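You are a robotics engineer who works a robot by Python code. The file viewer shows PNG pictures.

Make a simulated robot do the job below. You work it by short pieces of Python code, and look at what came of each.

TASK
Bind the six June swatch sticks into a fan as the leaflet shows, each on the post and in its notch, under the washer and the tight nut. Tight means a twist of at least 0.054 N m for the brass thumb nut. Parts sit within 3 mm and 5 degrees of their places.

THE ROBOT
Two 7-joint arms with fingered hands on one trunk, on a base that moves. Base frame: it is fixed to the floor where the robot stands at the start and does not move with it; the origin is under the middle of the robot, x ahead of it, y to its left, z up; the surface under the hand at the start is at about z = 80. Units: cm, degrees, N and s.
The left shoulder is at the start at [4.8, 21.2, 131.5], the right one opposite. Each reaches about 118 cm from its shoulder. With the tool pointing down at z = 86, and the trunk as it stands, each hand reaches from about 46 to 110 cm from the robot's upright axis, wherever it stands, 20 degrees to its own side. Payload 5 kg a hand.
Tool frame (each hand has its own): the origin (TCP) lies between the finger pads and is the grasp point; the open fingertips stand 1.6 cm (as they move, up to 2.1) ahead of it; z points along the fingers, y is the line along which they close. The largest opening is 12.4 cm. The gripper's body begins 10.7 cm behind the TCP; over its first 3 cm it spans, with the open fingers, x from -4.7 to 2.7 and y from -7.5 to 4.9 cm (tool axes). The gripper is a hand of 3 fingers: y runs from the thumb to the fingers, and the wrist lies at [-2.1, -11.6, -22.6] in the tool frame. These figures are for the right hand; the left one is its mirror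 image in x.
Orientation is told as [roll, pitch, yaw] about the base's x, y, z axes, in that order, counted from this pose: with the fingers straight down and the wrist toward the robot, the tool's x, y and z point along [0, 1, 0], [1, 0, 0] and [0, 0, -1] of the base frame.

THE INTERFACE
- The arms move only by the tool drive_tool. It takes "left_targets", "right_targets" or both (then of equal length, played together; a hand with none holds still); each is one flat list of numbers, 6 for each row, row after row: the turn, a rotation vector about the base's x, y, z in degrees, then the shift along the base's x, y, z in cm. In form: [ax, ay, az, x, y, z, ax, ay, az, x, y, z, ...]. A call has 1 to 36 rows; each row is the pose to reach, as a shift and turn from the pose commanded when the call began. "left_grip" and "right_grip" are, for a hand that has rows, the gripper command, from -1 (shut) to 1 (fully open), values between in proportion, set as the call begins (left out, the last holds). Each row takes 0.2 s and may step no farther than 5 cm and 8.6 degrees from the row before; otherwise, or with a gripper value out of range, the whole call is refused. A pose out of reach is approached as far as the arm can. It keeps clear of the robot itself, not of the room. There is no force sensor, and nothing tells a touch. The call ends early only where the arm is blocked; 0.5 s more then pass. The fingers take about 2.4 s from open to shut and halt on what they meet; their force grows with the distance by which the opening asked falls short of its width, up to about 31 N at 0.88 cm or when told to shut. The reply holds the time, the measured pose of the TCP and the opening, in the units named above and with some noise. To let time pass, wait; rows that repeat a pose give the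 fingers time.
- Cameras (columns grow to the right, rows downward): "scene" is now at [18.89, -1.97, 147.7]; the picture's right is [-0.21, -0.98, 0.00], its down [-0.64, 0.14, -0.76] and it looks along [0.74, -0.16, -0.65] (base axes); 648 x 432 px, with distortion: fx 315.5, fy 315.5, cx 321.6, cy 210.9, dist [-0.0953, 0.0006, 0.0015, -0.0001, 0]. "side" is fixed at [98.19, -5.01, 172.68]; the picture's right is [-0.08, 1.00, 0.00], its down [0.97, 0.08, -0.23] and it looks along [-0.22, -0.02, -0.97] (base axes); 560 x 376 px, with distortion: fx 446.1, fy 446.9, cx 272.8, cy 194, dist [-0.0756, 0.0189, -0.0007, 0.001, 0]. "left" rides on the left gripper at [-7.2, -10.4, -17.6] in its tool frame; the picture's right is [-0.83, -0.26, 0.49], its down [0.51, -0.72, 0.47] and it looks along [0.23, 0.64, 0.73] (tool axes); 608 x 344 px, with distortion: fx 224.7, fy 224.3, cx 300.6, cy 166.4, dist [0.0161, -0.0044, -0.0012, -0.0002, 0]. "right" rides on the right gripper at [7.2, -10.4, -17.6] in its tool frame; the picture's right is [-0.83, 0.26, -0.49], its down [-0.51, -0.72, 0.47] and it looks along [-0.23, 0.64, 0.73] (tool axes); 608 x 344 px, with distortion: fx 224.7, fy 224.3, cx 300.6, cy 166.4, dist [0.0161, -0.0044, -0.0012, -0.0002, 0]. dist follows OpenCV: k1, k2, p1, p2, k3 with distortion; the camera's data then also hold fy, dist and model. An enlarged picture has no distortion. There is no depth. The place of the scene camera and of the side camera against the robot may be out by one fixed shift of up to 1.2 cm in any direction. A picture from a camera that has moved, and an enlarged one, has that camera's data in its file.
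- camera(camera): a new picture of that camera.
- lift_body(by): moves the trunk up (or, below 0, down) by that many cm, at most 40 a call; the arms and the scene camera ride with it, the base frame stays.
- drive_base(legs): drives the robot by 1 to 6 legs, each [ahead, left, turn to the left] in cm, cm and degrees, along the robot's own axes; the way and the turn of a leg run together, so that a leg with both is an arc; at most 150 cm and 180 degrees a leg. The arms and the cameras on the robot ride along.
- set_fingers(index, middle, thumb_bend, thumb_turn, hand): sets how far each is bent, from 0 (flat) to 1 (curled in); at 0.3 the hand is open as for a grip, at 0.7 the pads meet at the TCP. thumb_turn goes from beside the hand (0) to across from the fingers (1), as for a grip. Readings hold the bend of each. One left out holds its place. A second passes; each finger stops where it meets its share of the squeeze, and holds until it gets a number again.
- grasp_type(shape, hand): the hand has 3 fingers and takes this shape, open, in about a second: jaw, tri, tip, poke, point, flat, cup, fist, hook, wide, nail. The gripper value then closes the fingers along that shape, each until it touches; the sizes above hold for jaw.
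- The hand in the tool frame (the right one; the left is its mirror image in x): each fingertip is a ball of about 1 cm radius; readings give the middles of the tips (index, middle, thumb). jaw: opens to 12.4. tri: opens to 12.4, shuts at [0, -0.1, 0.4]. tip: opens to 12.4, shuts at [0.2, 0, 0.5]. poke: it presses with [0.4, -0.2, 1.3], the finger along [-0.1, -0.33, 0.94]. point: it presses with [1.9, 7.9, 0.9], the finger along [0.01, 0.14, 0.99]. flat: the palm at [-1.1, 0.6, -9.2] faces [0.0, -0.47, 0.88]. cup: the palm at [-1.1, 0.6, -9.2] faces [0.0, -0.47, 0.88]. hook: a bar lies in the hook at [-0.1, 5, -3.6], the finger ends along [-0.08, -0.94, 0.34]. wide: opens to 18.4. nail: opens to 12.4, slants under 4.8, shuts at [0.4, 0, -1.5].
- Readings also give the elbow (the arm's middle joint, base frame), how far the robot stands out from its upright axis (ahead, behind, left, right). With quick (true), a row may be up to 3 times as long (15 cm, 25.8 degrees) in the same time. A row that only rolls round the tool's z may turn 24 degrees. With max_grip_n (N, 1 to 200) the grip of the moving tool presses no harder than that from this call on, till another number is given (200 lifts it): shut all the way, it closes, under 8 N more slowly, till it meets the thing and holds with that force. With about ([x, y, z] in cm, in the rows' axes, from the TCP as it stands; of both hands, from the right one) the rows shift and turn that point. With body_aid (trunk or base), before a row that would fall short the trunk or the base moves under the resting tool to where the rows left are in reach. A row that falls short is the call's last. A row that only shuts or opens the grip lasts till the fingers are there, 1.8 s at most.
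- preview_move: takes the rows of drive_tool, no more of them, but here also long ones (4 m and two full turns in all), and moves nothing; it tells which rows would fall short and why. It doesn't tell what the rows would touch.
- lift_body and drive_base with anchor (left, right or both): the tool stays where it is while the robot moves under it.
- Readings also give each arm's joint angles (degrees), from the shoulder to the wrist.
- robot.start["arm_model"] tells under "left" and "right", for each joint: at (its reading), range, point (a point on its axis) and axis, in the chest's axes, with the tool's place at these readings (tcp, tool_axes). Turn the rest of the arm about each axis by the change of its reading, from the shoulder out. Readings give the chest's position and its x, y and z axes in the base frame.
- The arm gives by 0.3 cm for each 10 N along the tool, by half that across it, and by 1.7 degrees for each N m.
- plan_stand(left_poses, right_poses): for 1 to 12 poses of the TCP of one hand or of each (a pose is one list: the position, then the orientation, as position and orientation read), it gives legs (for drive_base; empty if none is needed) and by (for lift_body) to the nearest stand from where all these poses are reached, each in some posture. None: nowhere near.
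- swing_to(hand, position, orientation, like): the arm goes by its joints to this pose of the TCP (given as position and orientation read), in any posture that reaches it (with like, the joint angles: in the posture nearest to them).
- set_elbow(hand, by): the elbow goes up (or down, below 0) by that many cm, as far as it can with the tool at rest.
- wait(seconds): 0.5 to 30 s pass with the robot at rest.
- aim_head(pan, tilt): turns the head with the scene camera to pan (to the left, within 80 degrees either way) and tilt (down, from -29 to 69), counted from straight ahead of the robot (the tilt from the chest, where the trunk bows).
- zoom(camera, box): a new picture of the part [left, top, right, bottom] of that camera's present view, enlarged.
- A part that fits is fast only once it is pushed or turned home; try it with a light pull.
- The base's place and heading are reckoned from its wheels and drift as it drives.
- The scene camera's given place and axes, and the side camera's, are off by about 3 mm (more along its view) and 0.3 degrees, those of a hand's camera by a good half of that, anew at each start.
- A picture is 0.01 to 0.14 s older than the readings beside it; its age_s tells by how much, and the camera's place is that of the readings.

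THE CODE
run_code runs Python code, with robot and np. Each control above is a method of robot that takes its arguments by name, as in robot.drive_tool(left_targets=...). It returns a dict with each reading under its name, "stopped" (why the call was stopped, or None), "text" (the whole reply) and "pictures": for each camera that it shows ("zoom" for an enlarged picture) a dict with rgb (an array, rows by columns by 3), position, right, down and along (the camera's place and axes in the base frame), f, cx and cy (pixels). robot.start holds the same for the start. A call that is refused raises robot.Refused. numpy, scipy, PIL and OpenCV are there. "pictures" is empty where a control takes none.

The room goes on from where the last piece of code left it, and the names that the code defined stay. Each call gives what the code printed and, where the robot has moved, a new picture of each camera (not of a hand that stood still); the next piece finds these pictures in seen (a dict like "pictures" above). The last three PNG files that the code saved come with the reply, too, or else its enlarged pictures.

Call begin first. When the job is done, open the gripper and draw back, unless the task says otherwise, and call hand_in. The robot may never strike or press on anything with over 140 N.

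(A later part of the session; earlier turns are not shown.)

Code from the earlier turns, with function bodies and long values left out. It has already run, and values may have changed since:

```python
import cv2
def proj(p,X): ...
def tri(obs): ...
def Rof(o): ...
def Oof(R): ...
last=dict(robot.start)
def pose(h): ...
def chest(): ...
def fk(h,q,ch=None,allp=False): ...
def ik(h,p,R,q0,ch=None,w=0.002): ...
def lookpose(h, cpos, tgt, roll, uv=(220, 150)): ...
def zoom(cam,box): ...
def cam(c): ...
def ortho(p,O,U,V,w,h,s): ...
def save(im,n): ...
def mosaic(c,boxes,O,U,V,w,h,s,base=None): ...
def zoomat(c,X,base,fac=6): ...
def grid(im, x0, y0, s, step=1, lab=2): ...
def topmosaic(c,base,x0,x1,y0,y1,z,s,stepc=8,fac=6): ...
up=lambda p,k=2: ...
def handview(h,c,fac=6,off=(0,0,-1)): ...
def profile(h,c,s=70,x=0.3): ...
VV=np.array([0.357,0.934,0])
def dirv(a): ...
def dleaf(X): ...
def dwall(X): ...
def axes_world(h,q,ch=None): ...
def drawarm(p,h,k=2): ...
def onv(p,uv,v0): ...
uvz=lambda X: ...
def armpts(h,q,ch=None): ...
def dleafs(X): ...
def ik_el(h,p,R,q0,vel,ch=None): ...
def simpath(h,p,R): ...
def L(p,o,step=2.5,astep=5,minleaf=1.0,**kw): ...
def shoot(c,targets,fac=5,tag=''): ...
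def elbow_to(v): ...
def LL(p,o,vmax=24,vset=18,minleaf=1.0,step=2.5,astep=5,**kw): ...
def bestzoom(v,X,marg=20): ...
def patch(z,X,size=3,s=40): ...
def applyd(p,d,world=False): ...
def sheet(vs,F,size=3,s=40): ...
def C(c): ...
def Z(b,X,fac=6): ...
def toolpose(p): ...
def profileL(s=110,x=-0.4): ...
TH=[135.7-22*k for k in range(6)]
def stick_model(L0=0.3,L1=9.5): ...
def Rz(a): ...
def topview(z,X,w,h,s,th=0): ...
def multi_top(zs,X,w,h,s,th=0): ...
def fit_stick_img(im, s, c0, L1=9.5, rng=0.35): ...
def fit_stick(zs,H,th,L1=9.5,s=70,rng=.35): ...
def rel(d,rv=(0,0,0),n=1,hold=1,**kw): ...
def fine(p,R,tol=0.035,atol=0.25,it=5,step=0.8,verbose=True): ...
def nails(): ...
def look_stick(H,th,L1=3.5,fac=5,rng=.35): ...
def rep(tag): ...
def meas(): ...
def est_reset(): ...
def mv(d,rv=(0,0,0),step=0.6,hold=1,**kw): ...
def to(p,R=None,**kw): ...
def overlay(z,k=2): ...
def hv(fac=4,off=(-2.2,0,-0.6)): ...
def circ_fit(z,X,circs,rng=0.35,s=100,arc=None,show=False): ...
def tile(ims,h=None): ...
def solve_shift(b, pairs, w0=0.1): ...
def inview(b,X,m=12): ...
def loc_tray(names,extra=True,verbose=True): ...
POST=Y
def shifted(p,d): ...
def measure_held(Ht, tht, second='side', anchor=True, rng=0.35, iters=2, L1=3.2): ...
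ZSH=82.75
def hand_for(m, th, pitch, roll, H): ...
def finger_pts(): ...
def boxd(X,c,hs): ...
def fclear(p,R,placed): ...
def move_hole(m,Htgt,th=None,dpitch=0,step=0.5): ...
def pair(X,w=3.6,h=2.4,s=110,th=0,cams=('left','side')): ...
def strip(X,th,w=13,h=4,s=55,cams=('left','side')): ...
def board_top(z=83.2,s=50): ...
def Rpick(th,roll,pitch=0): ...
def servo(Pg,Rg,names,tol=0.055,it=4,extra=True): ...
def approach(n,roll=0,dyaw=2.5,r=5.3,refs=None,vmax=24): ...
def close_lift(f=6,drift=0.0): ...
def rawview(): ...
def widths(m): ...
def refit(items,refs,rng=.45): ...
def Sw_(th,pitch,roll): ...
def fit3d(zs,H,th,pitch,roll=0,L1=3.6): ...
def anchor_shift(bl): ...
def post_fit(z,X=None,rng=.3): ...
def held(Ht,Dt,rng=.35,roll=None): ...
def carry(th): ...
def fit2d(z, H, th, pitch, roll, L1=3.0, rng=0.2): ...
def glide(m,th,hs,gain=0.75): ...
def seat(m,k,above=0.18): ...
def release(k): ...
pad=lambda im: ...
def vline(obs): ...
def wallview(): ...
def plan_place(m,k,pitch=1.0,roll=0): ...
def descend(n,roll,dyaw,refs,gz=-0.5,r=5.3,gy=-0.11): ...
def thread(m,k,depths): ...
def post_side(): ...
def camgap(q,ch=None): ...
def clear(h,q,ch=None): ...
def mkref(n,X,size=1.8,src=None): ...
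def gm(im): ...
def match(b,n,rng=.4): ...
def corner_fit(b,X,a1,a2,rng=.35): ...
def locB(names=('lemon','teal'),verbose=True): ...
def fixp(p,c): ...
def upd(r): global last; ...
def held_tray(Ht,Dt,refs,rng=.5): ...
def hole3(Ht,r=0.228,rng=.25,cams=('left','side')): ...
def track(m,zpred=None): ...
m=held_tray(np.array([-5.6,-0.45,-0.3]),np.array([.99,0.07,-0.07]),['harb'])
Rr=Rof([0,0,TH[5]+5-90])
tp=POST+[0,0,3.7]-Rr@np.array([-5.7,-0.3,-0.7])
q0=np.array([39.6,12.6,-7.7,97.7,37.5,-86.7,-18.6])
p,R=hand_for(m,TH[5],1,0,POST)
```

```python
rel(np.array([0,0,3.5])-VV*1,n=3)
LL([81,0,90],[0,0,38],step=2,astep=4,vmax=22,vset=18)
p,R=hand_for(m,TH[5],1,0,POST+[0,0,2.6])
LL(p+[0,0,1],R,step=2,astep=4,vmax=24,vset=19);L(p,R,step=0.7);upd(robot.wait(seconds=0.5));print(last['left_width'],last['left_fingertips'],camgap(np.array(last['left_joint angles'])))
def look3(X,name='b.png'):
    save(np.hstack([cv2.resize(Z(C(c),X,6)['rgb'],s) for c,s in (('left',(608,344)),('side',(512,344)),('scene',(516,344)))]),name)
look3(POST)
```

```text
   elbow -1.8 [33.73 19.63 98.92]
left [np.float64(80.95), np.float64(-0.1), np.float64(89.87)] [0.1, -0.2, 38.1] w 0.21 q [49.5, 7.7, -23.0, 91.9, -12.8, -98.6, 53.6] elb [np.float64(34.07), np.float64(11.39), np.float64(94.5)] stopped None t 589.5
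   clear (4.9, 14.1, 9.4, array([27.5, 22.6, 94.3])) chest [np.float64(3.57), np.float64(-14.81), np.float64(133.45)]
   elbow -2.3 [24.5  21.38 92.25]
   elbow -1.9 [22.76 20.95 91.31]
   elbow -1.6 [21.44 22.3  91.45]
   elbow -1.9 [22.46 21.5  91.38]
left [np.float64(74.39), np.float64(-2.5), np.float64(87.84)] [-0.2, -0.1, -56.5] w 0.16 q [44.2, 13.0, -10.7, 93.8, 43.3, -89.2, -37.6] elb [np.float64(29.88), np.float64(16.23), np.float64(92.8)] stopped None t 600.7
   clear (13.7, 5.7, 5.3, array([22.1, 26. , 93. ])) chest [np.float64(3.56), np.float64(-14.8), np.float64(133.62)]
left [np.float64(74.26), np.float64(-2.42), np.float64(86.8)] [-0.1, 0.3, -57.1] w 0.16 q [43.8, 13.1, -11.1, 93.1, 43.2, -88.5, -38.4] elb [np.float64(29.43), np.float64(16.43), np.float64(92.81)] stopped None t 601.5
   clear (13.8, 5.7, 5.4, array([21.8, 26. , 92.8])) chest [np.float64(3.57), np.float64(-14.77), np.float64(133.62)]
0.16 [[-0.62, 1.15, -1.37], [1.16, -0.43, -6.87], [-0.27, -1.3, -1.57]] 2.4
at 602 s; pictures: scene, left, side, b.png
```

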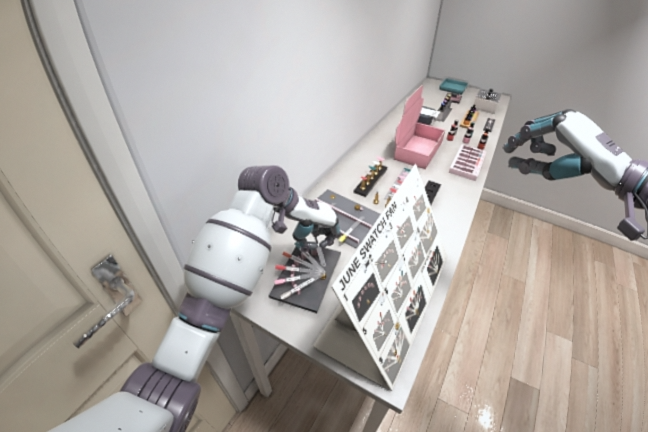

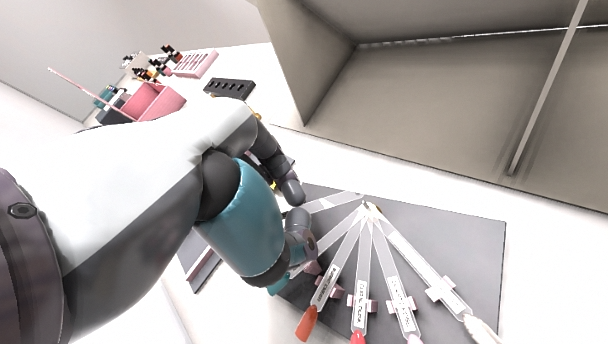

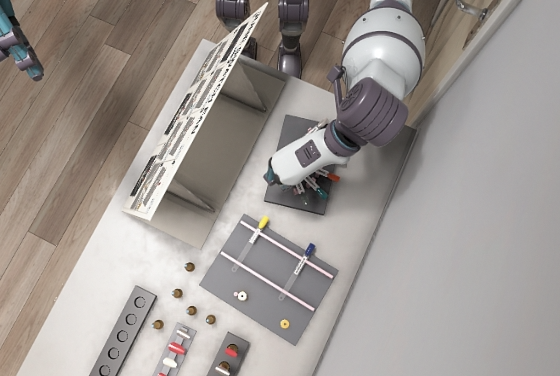

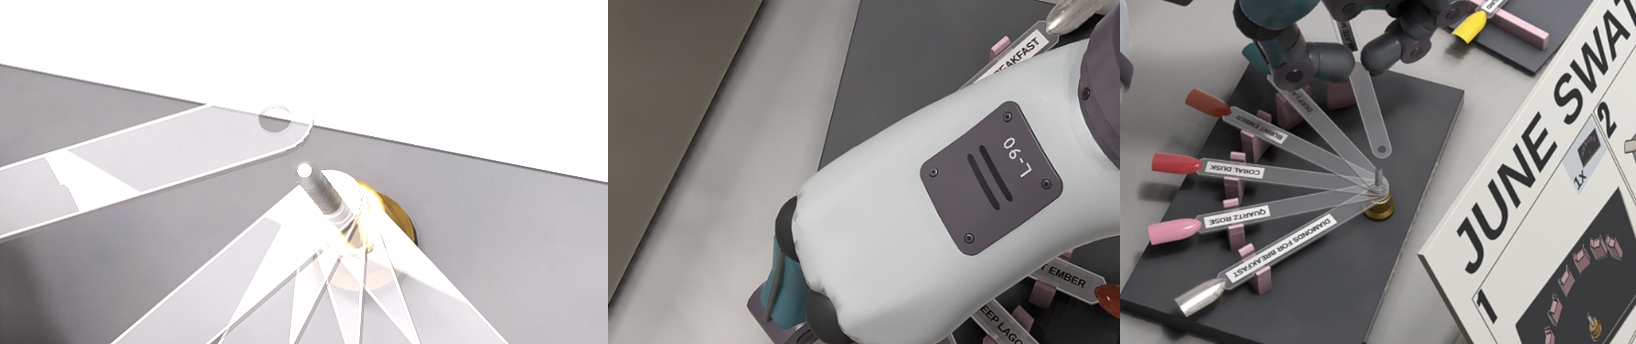

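```python
bl=C('left');P,R=toolpose(bl);d,psc,po=anchor_shift(bl);print(d,psc)
bc=C('scene');zc=Z(bc,POST+[0,0,0.5],6)
zc2=Z(bc,POST+[0,0,0.5],12)
def mark(z,pts,k=2,col=(255,0,0)):
    im=up(z,k).copy()
    for uv in proj(z,np.array(pts)): cv2.drawMarker(im,tuple(int(round(a)) for a in uv*k+(k-1)/2),col,cv2.MARKER_CROSS,8,1)
    return im
H=P+d+R@m['Ht']
save(mark(zc2,[POST,H,np.r_[POST[:2],83.75]]),'a.png');save(mark(shifted(Z(bl,H,6),d),[POST,H]),'b.png')
```

```text
[-0.01  0.03 -0.01] 115.64197540283203
at 602 s; pictures: a.png, b.png
```

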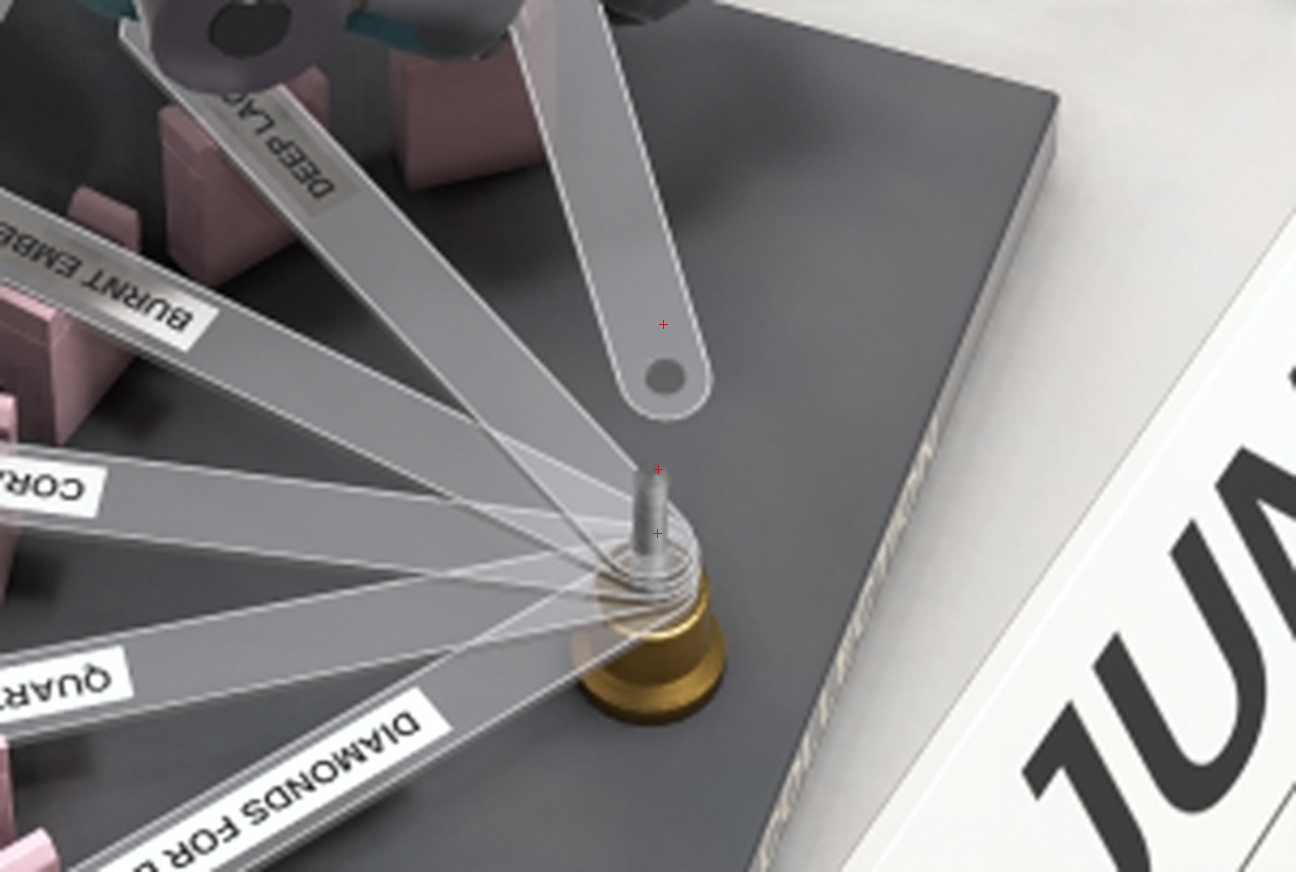

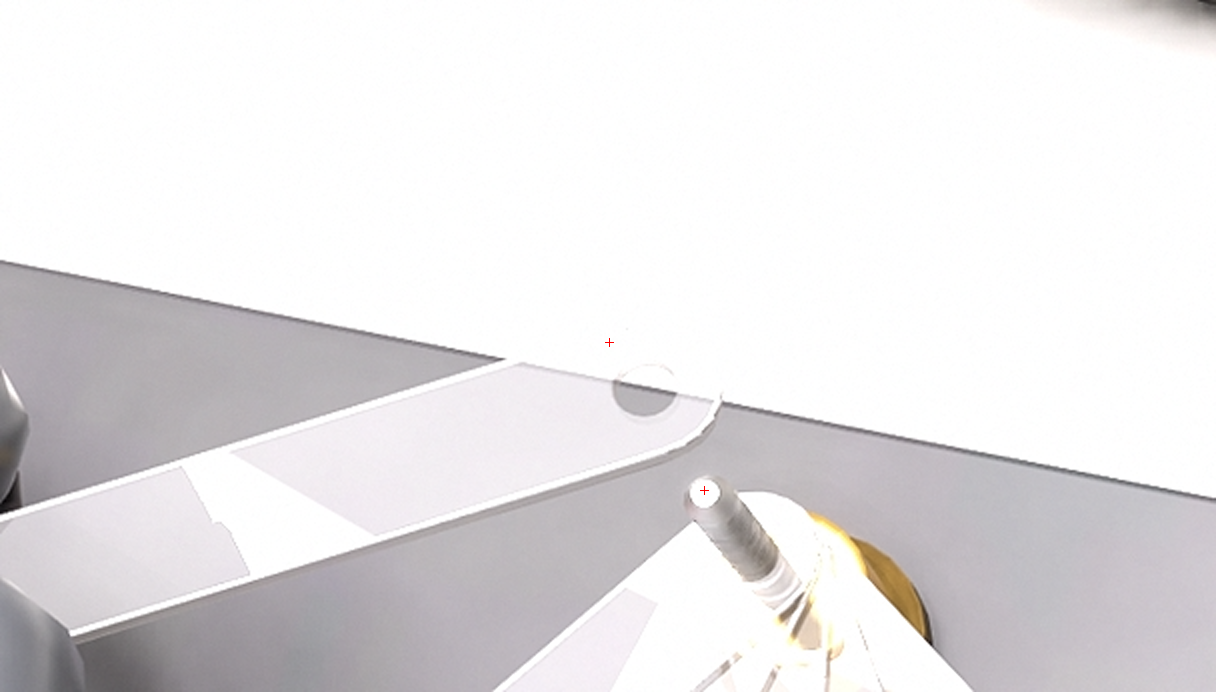

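```python
def facing(z,X,w,h,s=100):
    v=np.array(X)-z['position'];v/=np.linalg.norm(v);U=np.cross(v,[0,0,1.]);U/=np.linalg.norm(U);V=np.cross(v,U)
    return ortho(z,np.array(X)-U*w/2-V*h/2,U,V,w,h,s)[0],U,V
ims=[]
bc=C('scene')
for i in range(6):
    z=Z(bc,POST,6);ims.append((z,facing(z,POST+[0,0,-1.5],3,5,150)))
A=np.mean([f[0].astype(float) for z,f in ims],0);U,V=ims[0][1][1:]
print([z['position'].round(2) for z,f in ims],U,V)
o=np.clip((A-40)*1.5,0,255).astype(np.uint8).copy();X0=POST+[0,0,-1.5]
o2=o.copy()
for zz,r in ((POST[2],0.11),(POST[2]-0.08,0.18),(83.75,0.515),(82.75,0.65),(81.25,0.95)):
    for a in np.linspace(0,6.28,30):
        Q=np.r_[POST[:2],zz]+r*np.array([np.cos(a),np.sin(a),0])-X0;cv2.circle(o2,(int(225+Q@U*150),int(375+Q@V*150)),1,(255,0,0),-1)
save(np.hstack([o,o2]),'a.png')
```

```text
[array([ 19.61, -12.7 , 149.56]), array([ 19.61, -12.7 , 149.56]), array([ 19.61, -12.7 , 149.56]), array([ 19.61, -12.7 , 149.56]), array([ 19.61, -12.7 , 149.56]), array([ 19.61, -12.7 , 149.56])] [ 0.16 -0.99  0.  ] [-0.79 -0.13 -0.6 ]
at 602 s; pictures: a.png
```

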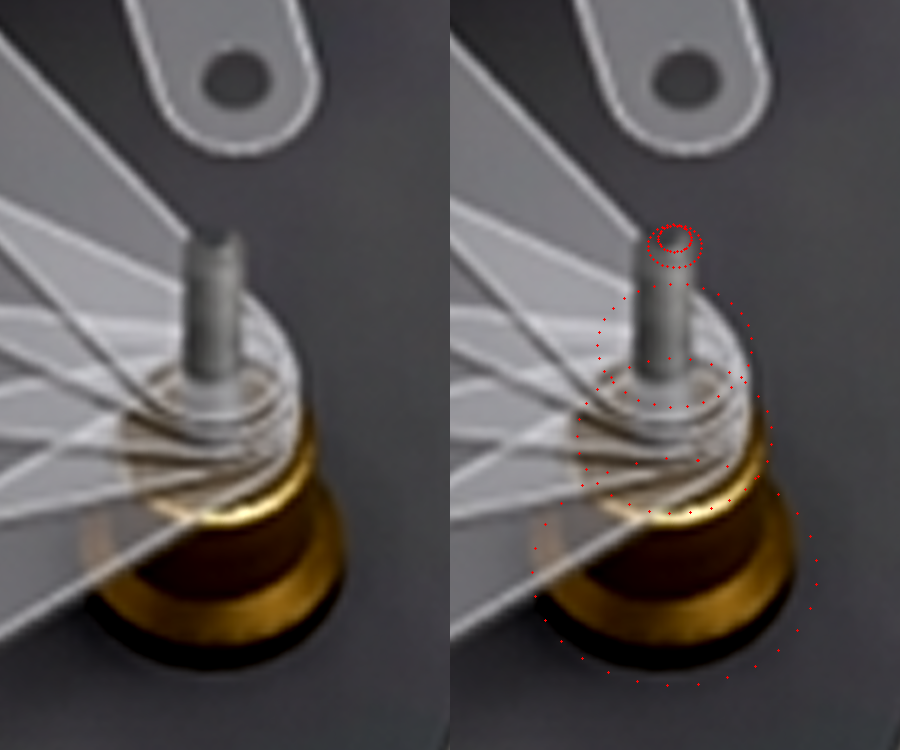

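```python
SX0=POST+[0,0,-1.5];STP=A[535:700,60:370].astype(np.float32);SOFF=np.array([-12,4])
def scene_z(X=None):
    bc=C('scene');z=Z(bc,POST+[0,0,0.3] if X is None else X,6);im,U,V=facing(z,SX0,4,6,150)
    sub=im[535+75-70:700+75+70,60+75-70:370+75+70].astype(np.float32)
    r=cv2.matchTemplate(sub,STP,cv2.TM_CCOEFF_NORMED);j,i=np.unravel_index(r.argmax(),r.shape)
    off=(np.array([i-70,j-70])+SOFF)/150;d=-(U*off[0]+V*off[1]);return shifted(z,d),d,float(r.max())
def hole_ls(Ht,r=0.228,rng=.25,anchor=True):
    bl=C('left');P,R=toolpose(bl)
    if anchor: d,psc,po=anchor_shift(bl)
    else: d,psc,po=np.zeros(3),0,np.zeros((10,10,3),np.uint8)
    P=P+d;H=P+R@Ht;obs=[];ims=[];zc,dc,sc_=scene_z()
    for z in (shifted(Z(bl,H-d),d),zc):
        Y,sc,o=circ_fit(z,H,[(r,1)],rng=rng);obs.append((z,proj(z,Y)[0]));ims.append(o)
    X,rs=tri(obs);save(tile(ims+[po],260),'fit.png');print('  hole-post',X-POST,rs,'tool',R.T@(X-P),'shift',d,round(psc),'scene',dc,round(sc_,2));return X,P,R
X,P,R=hole_ls(np.array([-5.57,-0.8,0.1]))
```

```text
hole-post [-0.03 -0.15  1.74] [0.03 0.03] tool [-5.57 -0.8   0.26] shift [-0.01  0.03 -0.01] 99 scene [ 0.03 -0.08  0.02] 1.0
at 602 s; pictures: fit.png
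```

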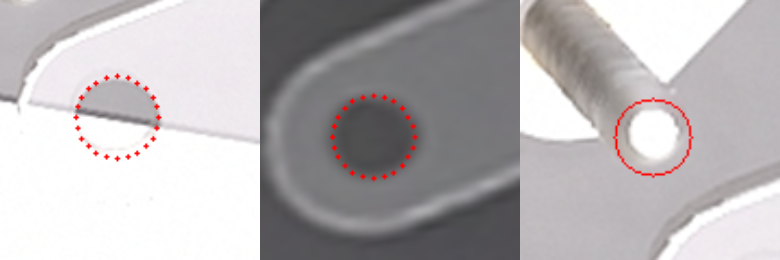

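```python
def held_ls(Ht,Dt,roll=0):
    bl=C('left');P,R=toolpose(bl);d,psc,po=anchor_shift(bl);P=P+d;H=P+R@Ht;D=R@Dt
    zl=shifted(Z(bl,H+D*1.3,6),d);zs=scene_z(H+D*1)[0];th=np.degrees(np.arctan2(D[1],D[0]));pit=np.degrees(np.arcsin(D[2]))
    x,sc,ims=fit3d([zl,zs],H,th,pit,roll);H=x[:3];D=Sw_(*x[3:])[:,0];save(tile(ims+[po],264),'fit.png')
    print('  hole-post',H-POST,'dir %.1f pitch %.1f roll %.1f sc %.0f psc %.0f'%(x[3],x[4],x[5],sc,psc),'shift',d,'tool',R.T@(H-P),R.T@D)
    return dict(H=H,D=D,P=P,R=R,Ht=R.T@(H-P),Dt=R.T@D,roll=x[5],sc=sc,psc=psc,pitch=x[4],th=x[3])
m=held_ls(np.array([-5.57,-0.8,0.24]),np.array([0.98,0.13,-0.16]))
for h in (0.2,0.4):
    p,R=hand_for(m,TH[5],1,0,np.r_[POST[:2],ZSH+1.2+h]);print(h,Oof(R),fclear(p,R,5))
```

```text
hole-post [ 0.09 -0.13  1.66] dir 25.1 pitch 9.9 roll -1.0 sc 85 psc 114 shift [-0.01  0.03 -0.01] tool [-5.46 -0.75  0.33] [ 0.98  0.13 -0.17]
0.2 [ -8.99   1.23 -56.58] (array([6.01, 3.81, 2.11, 0.65, 0.79, 1.43]), array([3.85, 3.25, 1.75, 0.97, 0.13]))
0.4 [ -8.99   1.23 -56.58] (array([6.09, 3.92, 2.24, 0.85, 0.94, 1.51]), array([3.91, 3.36, 1.93, 1.17, 0.33]))
at 602 s; pictures: fit.png
```

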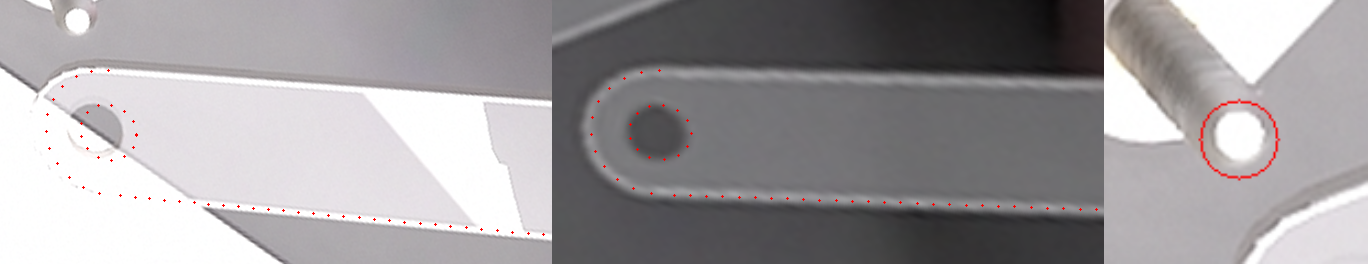

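```python
m['Ht']=np.array([-5.56,-0.78,0.26])
p,R=hand_for(m,TH[5],1,0,POST+[0,0,1.6]);print(simpath('left',p,R));L(p,R,step=0.7,astep=2);upd(robot.wait(seconds=0.5));print(last['left_width'],last['left_fingertips'])
X,P,R=hole_ls(m['Ht']);look3(POST)
```

```text
(array([15.8,  3.1,  5.4]), np.float64(0.0), array([ 46.,  12.,  -9.,  87.,  47., -92., -37.]))
left [np.float64(74.21), np.float64(-2.35), np.float64(85.91)] [-8.8, 0.9, -56.4] w 0.16 q [45.9, 12.2, -9.3, 87.1, 47.5, -91.9, -36.8] elb [np.float64(31.02), np.float64(16.11), np.float64(93.55)] stopped None t 603.3
   clear (15.8, 3.1, 5.3, array([23.5, 26. , 93.6])) chest [np.float64(3.6), np.float64(-14.78), np.float64(133.62)]
0.27 [[-0.62, 1.15, -1.37], [1.16, -0.43, -6.87], [-0.26, -1.24, -1.72]]
  hole-post [ 0.01 -0.08  1.57] [0.17 0.17] tool [-5.51 -0.88  0.3 ] shift [-0.09 -0.05  0.  ] 119 scene [ 0.04 -0.07  0.02] 1.0
at 604 s; pictures: scene, left, side, fit.png, b.png
```

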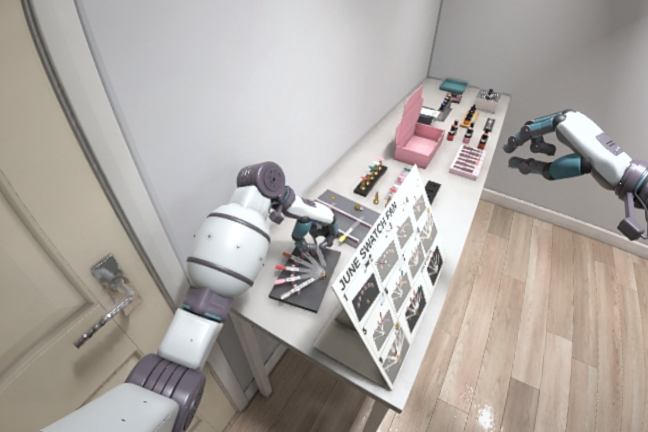

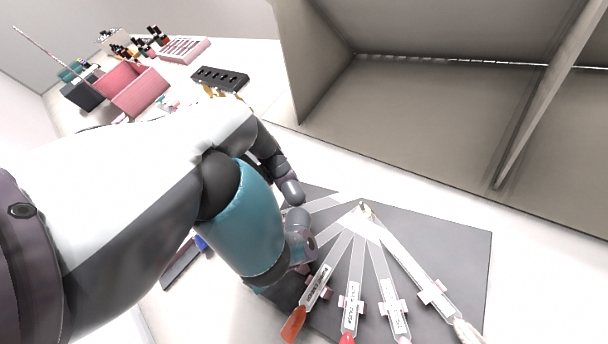

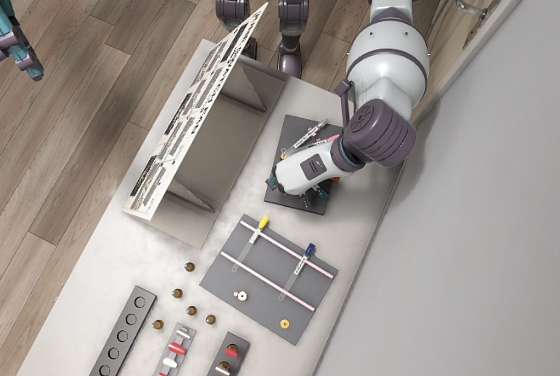

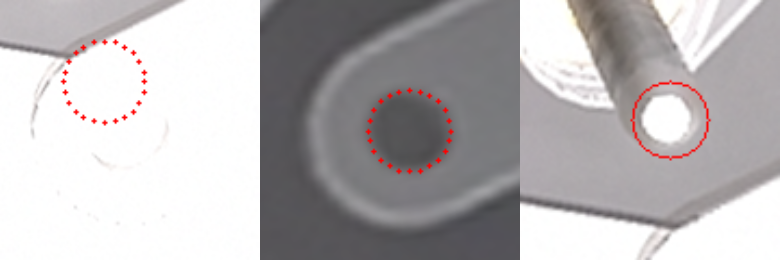

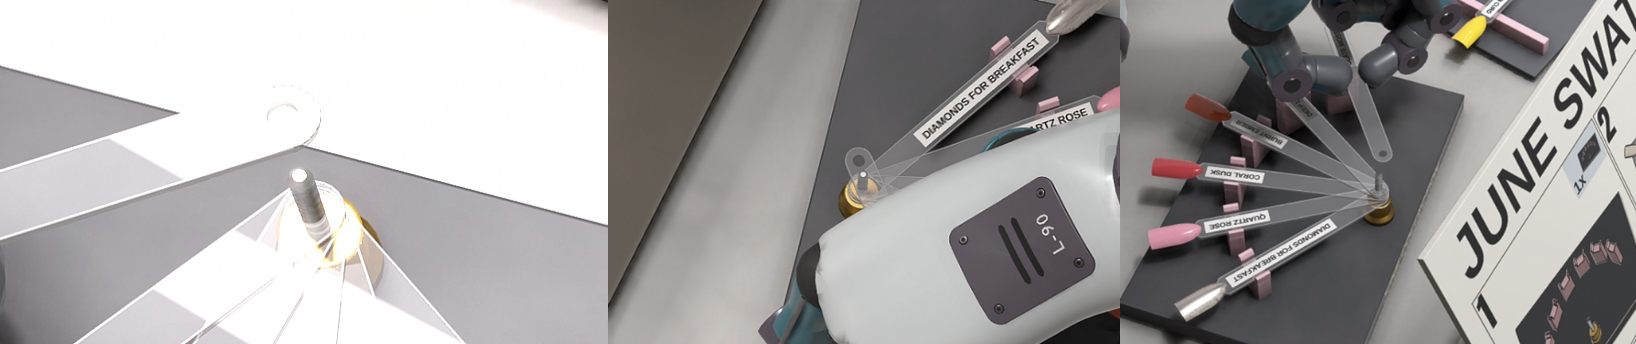

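```python
def hole_ss(H,r=0.228,rng=.2):
    zs=Z(C('side'),H);zc,dc,sc_=scene_z();obs=[];ims=[];ss=[]
    for z in (zs,zc):
        Y,sc,o=circ_fit(z,H,[(r,1)],rng=rng);obs.append((z,proj(z,Y)[0]));ims.append(o);ss.append(round(sc,2))
    X,rs=tri(obs);P,R=meas();save(tile(ims,300),'fit.png');print('  hole-post',X-POST,rs,ss,'tool',R.T@(X-P),round(sc_,2));return X,P,R
X,P,R=hole_ss(POST+[0,0,1.57]);post_side()
m['Ht']=R.T@(X-P);m['H']=X;m['P']=P;m['R']=R;m['D']=R@m['Dt'];m['th']=np.degrees(np.arctan2(m['D'][1],m['D'][0]));print(m['th'],m['D'])
for h in (1.15,0.8):
    e=POST-X;rel([e[0]*.8,e[1]*.8,POST[2]+h-X[2]],n=2,hold=2);X,P,R=hole_ss(POST+[0,0,h])
```

```text
hole-post [ 0.05 -0.2   1.72] [0. 0.] [np.float64(0.75), np.float64(0.65)] tool [-5.64 -0.72  0.17] 1.0
  post in side view [0.   0.01 0.  ] 186
26.007223302988084 [0.9  0.44 0.02]
  hole-post [0.04 0.02 1.27] [0. 0.] [np.float64(0.69), np.float64(0.65)] tool [-5.6  -0.72  0.07] 1.0
  hole-post [-0.06  0.01  0.78] [0.01 0.01] [np.float64(0.76), np.float64(0.67)] tool [-5.58 -0.82  0.12] 1.0
at 606 s; pictures: scene, left, side, fit.png
```

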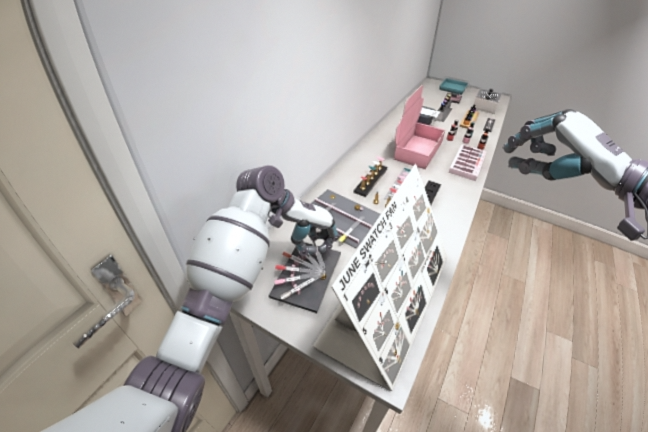

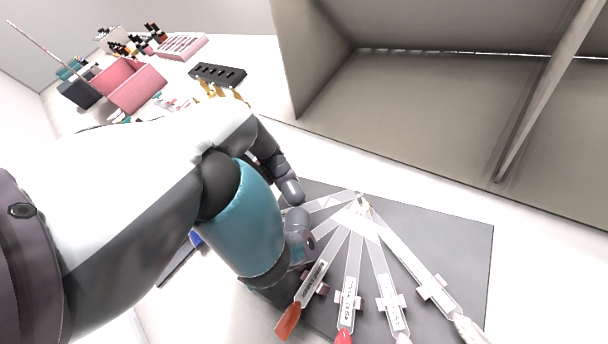

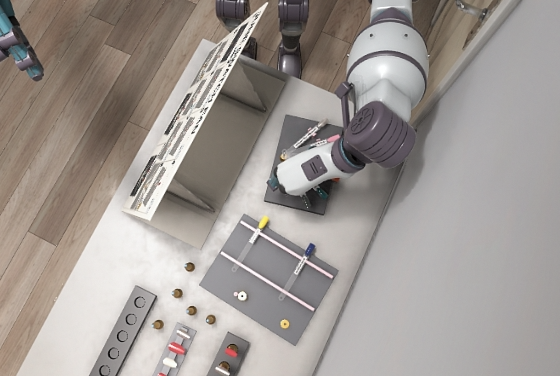

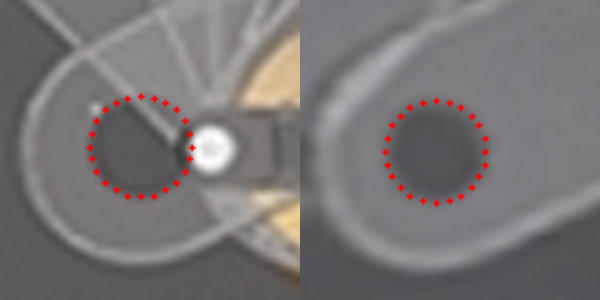

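```python
def rim_ss(H,th,rng=.2):
    zs=Z(C('side'),H);zc,dc,sc_=scene_z();obs=[];ims=[];ss=[];ts=[]
    for z,L1 in ((zs,0.9),(zc,3.0)):
        Y,t,sc,o=fit2d(z,H,th,1,0,L1=L1,rng=rng);obs.append((z,proj(z,Y)[0]));ims.append(o);ss.append(round(sc));ts.append(round(t,1))
    X,rs=tri(obs);P,R=meas();save(np.hstack(ims),'fit.png');print('  hole-post',X-POST,rs,ss,ts,'tool',R.T@(X-P),round(sc_,2));return X,P,R
X,P,R=rim_ss(X,26)
for h in (0.55,0.36):
    e=POST-X;rel([e[0]*.7,e[1]*.7,POST[2]+h-X[2]],n=2,hold=2);X,P,R=rim_ss(POST+[0,0,h],26)
```

```text
hole-post [-0.04  0.02  0.81] [0.01 0.01] [29, 42] [np.float64(27.0), np.float64(26.6)] tool [-5.56 -0.82  0.09] 1.0
  hole-post [0.03 0.13 0.48] [0.01 0.01] [29, 40] [np.float64(27.5), np.float64(26.6)] tool [-5.59 -0.68  0.1 ] 1.0
  hole-post [ 0.01 -0.02  0.39] [0. 0.] [28, 43] [np.float64(27.8), np.float64(26.6)] tool [-5.6  -0.72  0.03] 1.0
at 607 s; pictures: scene, left, side, fit.png
```

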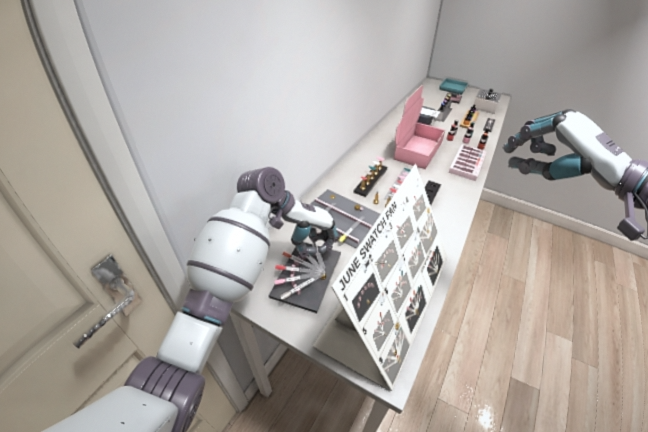

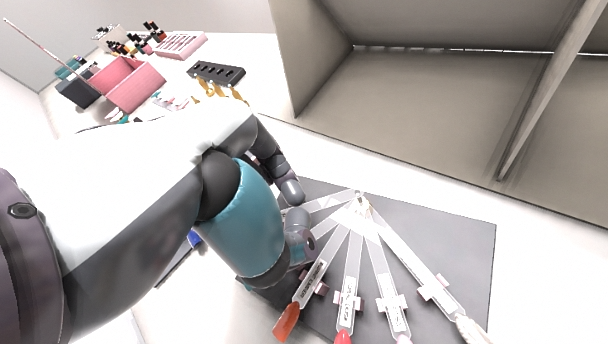

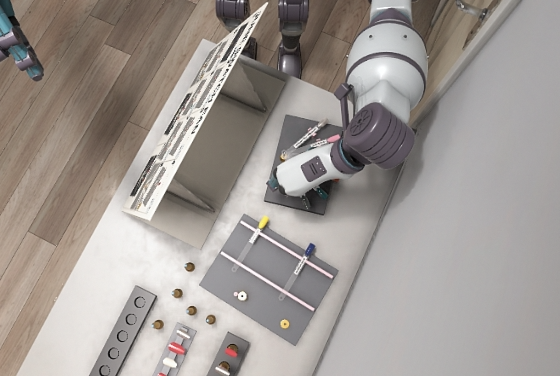

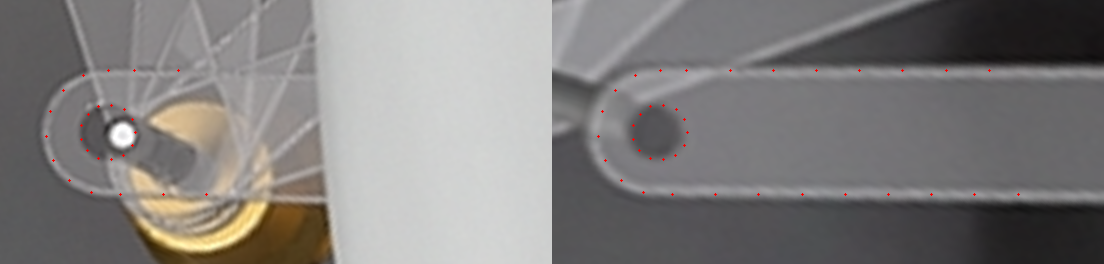

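```python
rel([0,0,-0.35],n=2,hold=2);X,P,R=rim_ss(POST+[0,0,0.04],26.5)
rel([0,0,-0.25],n=2,hold=2);X,P,R=rim_ss(POST+[0,0,-0.21],26.5,rng=.12);look3(POST)
```

```text
hole-post [-0.01  0.04  0.01] [0. 0.] [28, 40] [np.float64(27.3), np.float64(26.4)] tool [-5.59 -0.74  0.08] 1.0
  hole-post [ 0.    0.03 -0.23] [0. 0.] [28, 39] [np.float64(25.4), np.float64(26.5)] tool [-5.61 -0.81  0.05] 1.0
at 609 s; pictures: scene, left, side, fit.png, b.png
```

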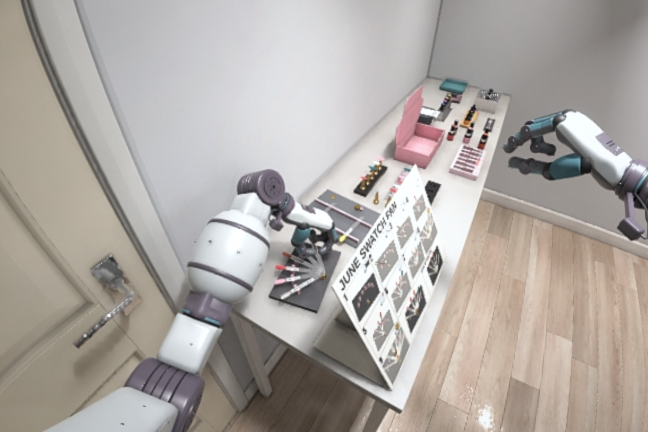

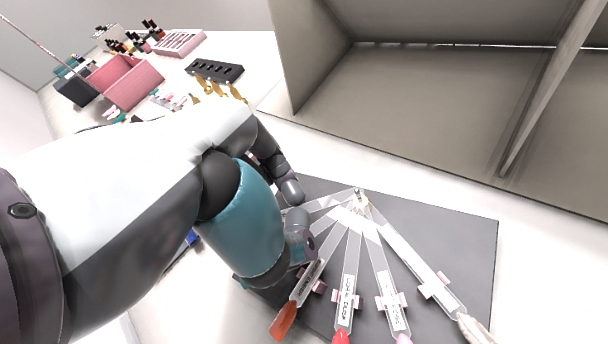

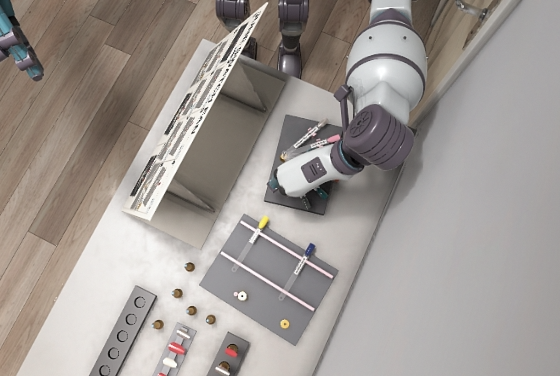

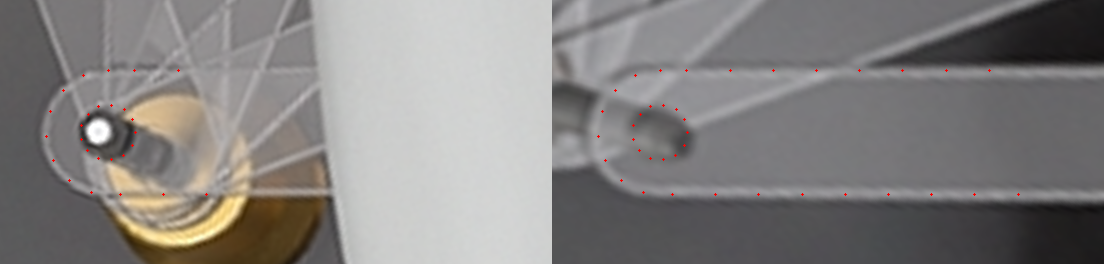

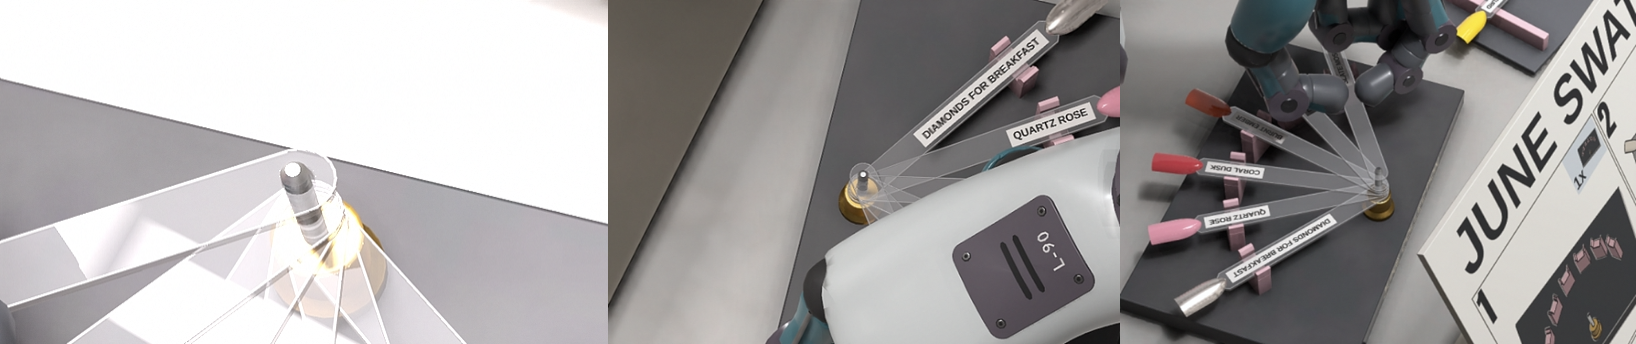

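```python
lat=dirv(TH[5]-90)*0.08
rel(lat+[0,0,-0.2],rv=(0,0,-0.7),n=2,hold=2);X,P,R=rim_ss(POST+[0,0,-0.43],26,rng=.08)
rel([0,0,-0.33],n=3,hold=2);P,R=meas();print(fclear(P,R,5),last['left_fingertips'])
X=np.r_[POST[:2],84.15]+dirv(TH[5])*6
zc=scene_z(X)[0]
save(np.vstack([strip(X,TH[5],w=15,h=5,s=45,cams=('left','side')),multi_top([zc],X,15,5,90,TH[5])]),'b.png')
```

```text
hole-post [ 0.02 -0.03 -0.38] [0.01 0.01] [33, 40] [np.float64(25.1), np.float64(26.1)] tool [-5.6  -0.71  0.05] 1.0
(array([6.09, 3.86, 2.08, 0.53, 0.57, 1.29]), array([3.83, 3.27, 1.67, 0.87, 0.07])) [[-0.62, 1.15, -1.37], [1.16, -0.43, -6.87], [-0.26, -1.24, -1.72]]
at 611 s; pictures: scene, left, side, fit.png, b.png
```

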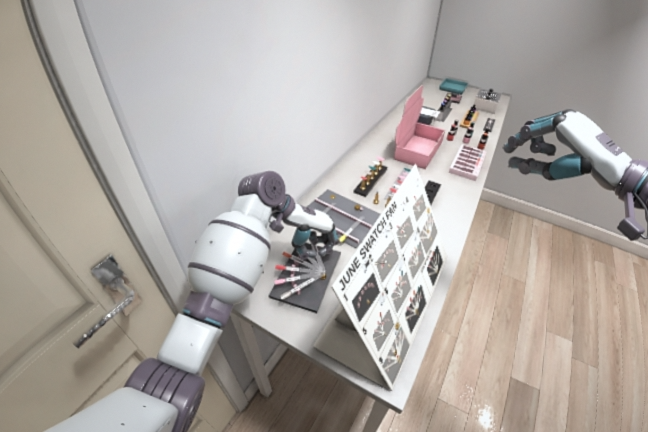

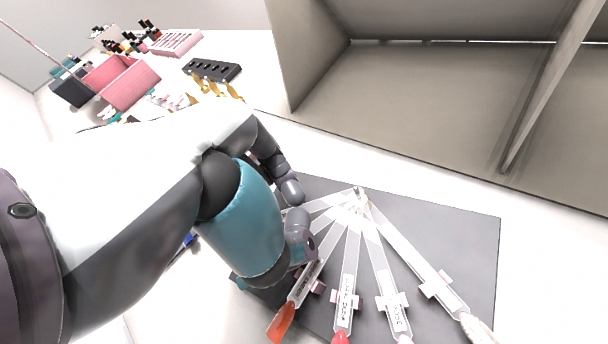

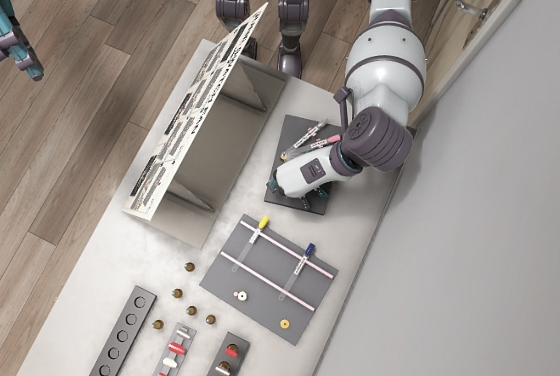

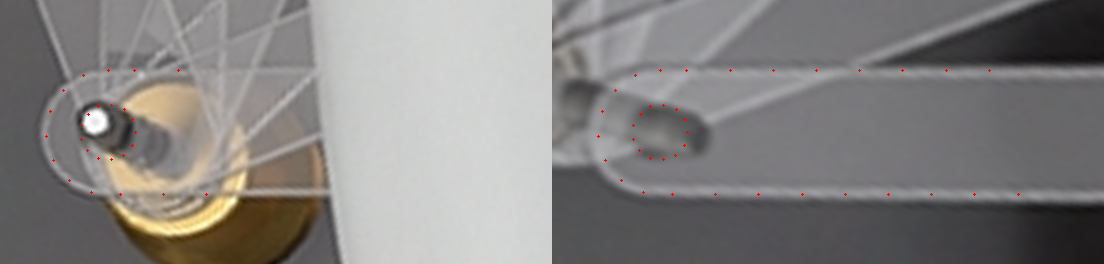

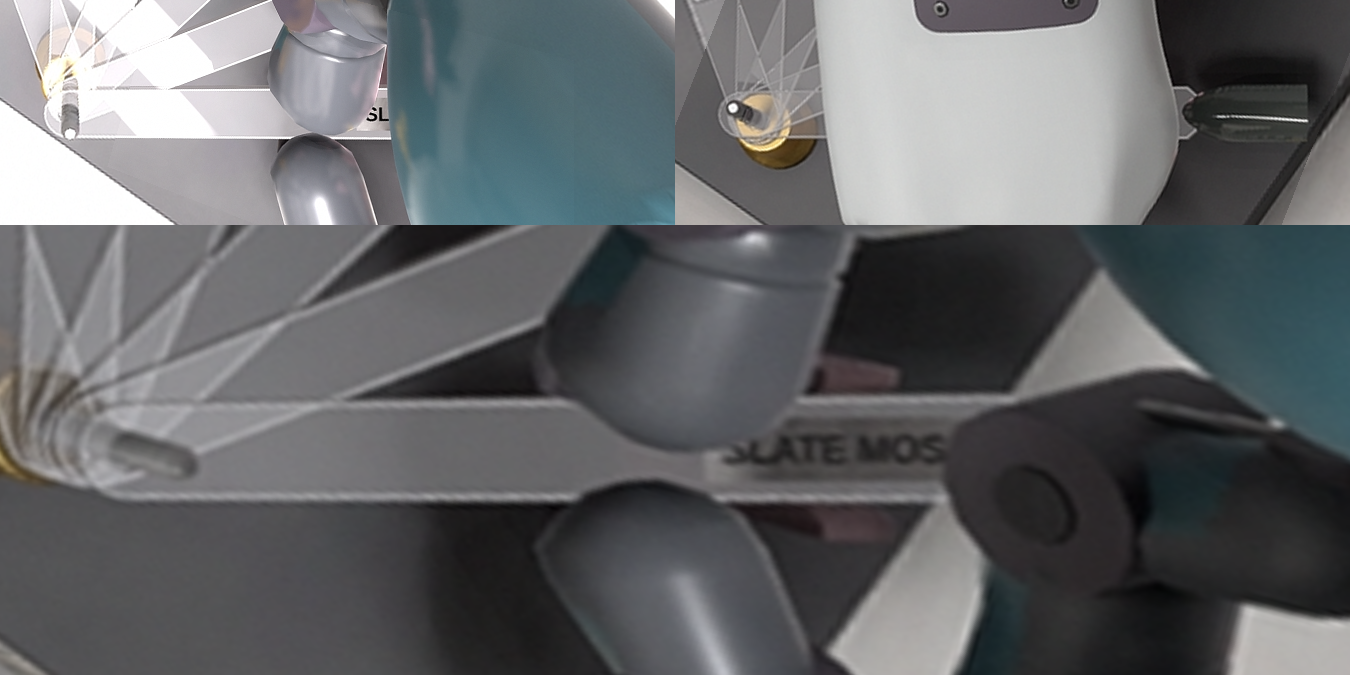

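```python
release(5)
p,R=pose('left');L(p+[0,0,1.5]-VV*1.0,[0,0,-50])
LL([76,4,92],[0,0,0],vmax=23,vset=18)
b=C('left');d,psc,po=anchor_shift(b);print(d,psc);post_side()
X=POST+[0,0,-1.2]+dirv(75)*4
save(np.hstack([multi_top([shifted(Z(b,X,2.5),d),shifted(b,d)],X,19,17,36,0),multi_top([Z(C('side'),X,3.6)],X,19,17,36,0)]),'b.png')
X=np.r_[POST[:2],83.95]+dirv(TH[5])*8
save(np.vstack([up(Z(b,X,6),2),up(Z(b,POST+[0,0,-1],6),2)]),'c.png')
```

```text
0.92 [[-0.56, 1.54, -1.39], [1.27, -0.47, -5.65], [-0.3, -1.7, -1.66]]
left [np.float64(73.79), np.float64(-3.36), np.float64(88.96)] [-0.1, -0.1, -49.9] w 0.92 q [43.1, 12.7, -11.4, 97.5, 39.2, -88.5, -29.9] elb [np.float64(28.97), np.float64(16.3), np.float64(92.42)] stopped None t 616.4
   clear (11.2, 7.0, 6.0, array([21.5, 25.5, 92.5])) chest [np.float64(3.55), np.float64(-14.79), np.float64(133.62)]
   elbow -1.3 [22.51 21.27 91.35]
   elbow -1.3 [21.33 21.52 91.14]
   elbow -1.3 [21.12 21.74 90.35]
left [np.float64(75.94), np.float64(3.99), np.float64(91.94)] [0.2, 0.1, 0.4] w 0.92 q [41.3, 12.7, -11.3, 105.3, 9.1, -90.1, 14.3] elb [np.float64(27.92), np.float64(16.51), np.float64(91.34)] stopped None t 623.5
   clear (9.9, 8.7, 6.4, array([20.3, 25. , 91.7])) chest [np.float64(3.59), np.float64(-14.8), np.float64(133.58)]
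[-0.05  0.04 -0.01] 129.25497436523438
  post in side view [0.01 0.01 0.  ] 219
at 624 s; pictures: scene, left, side, a.png, b.png, c.png
```

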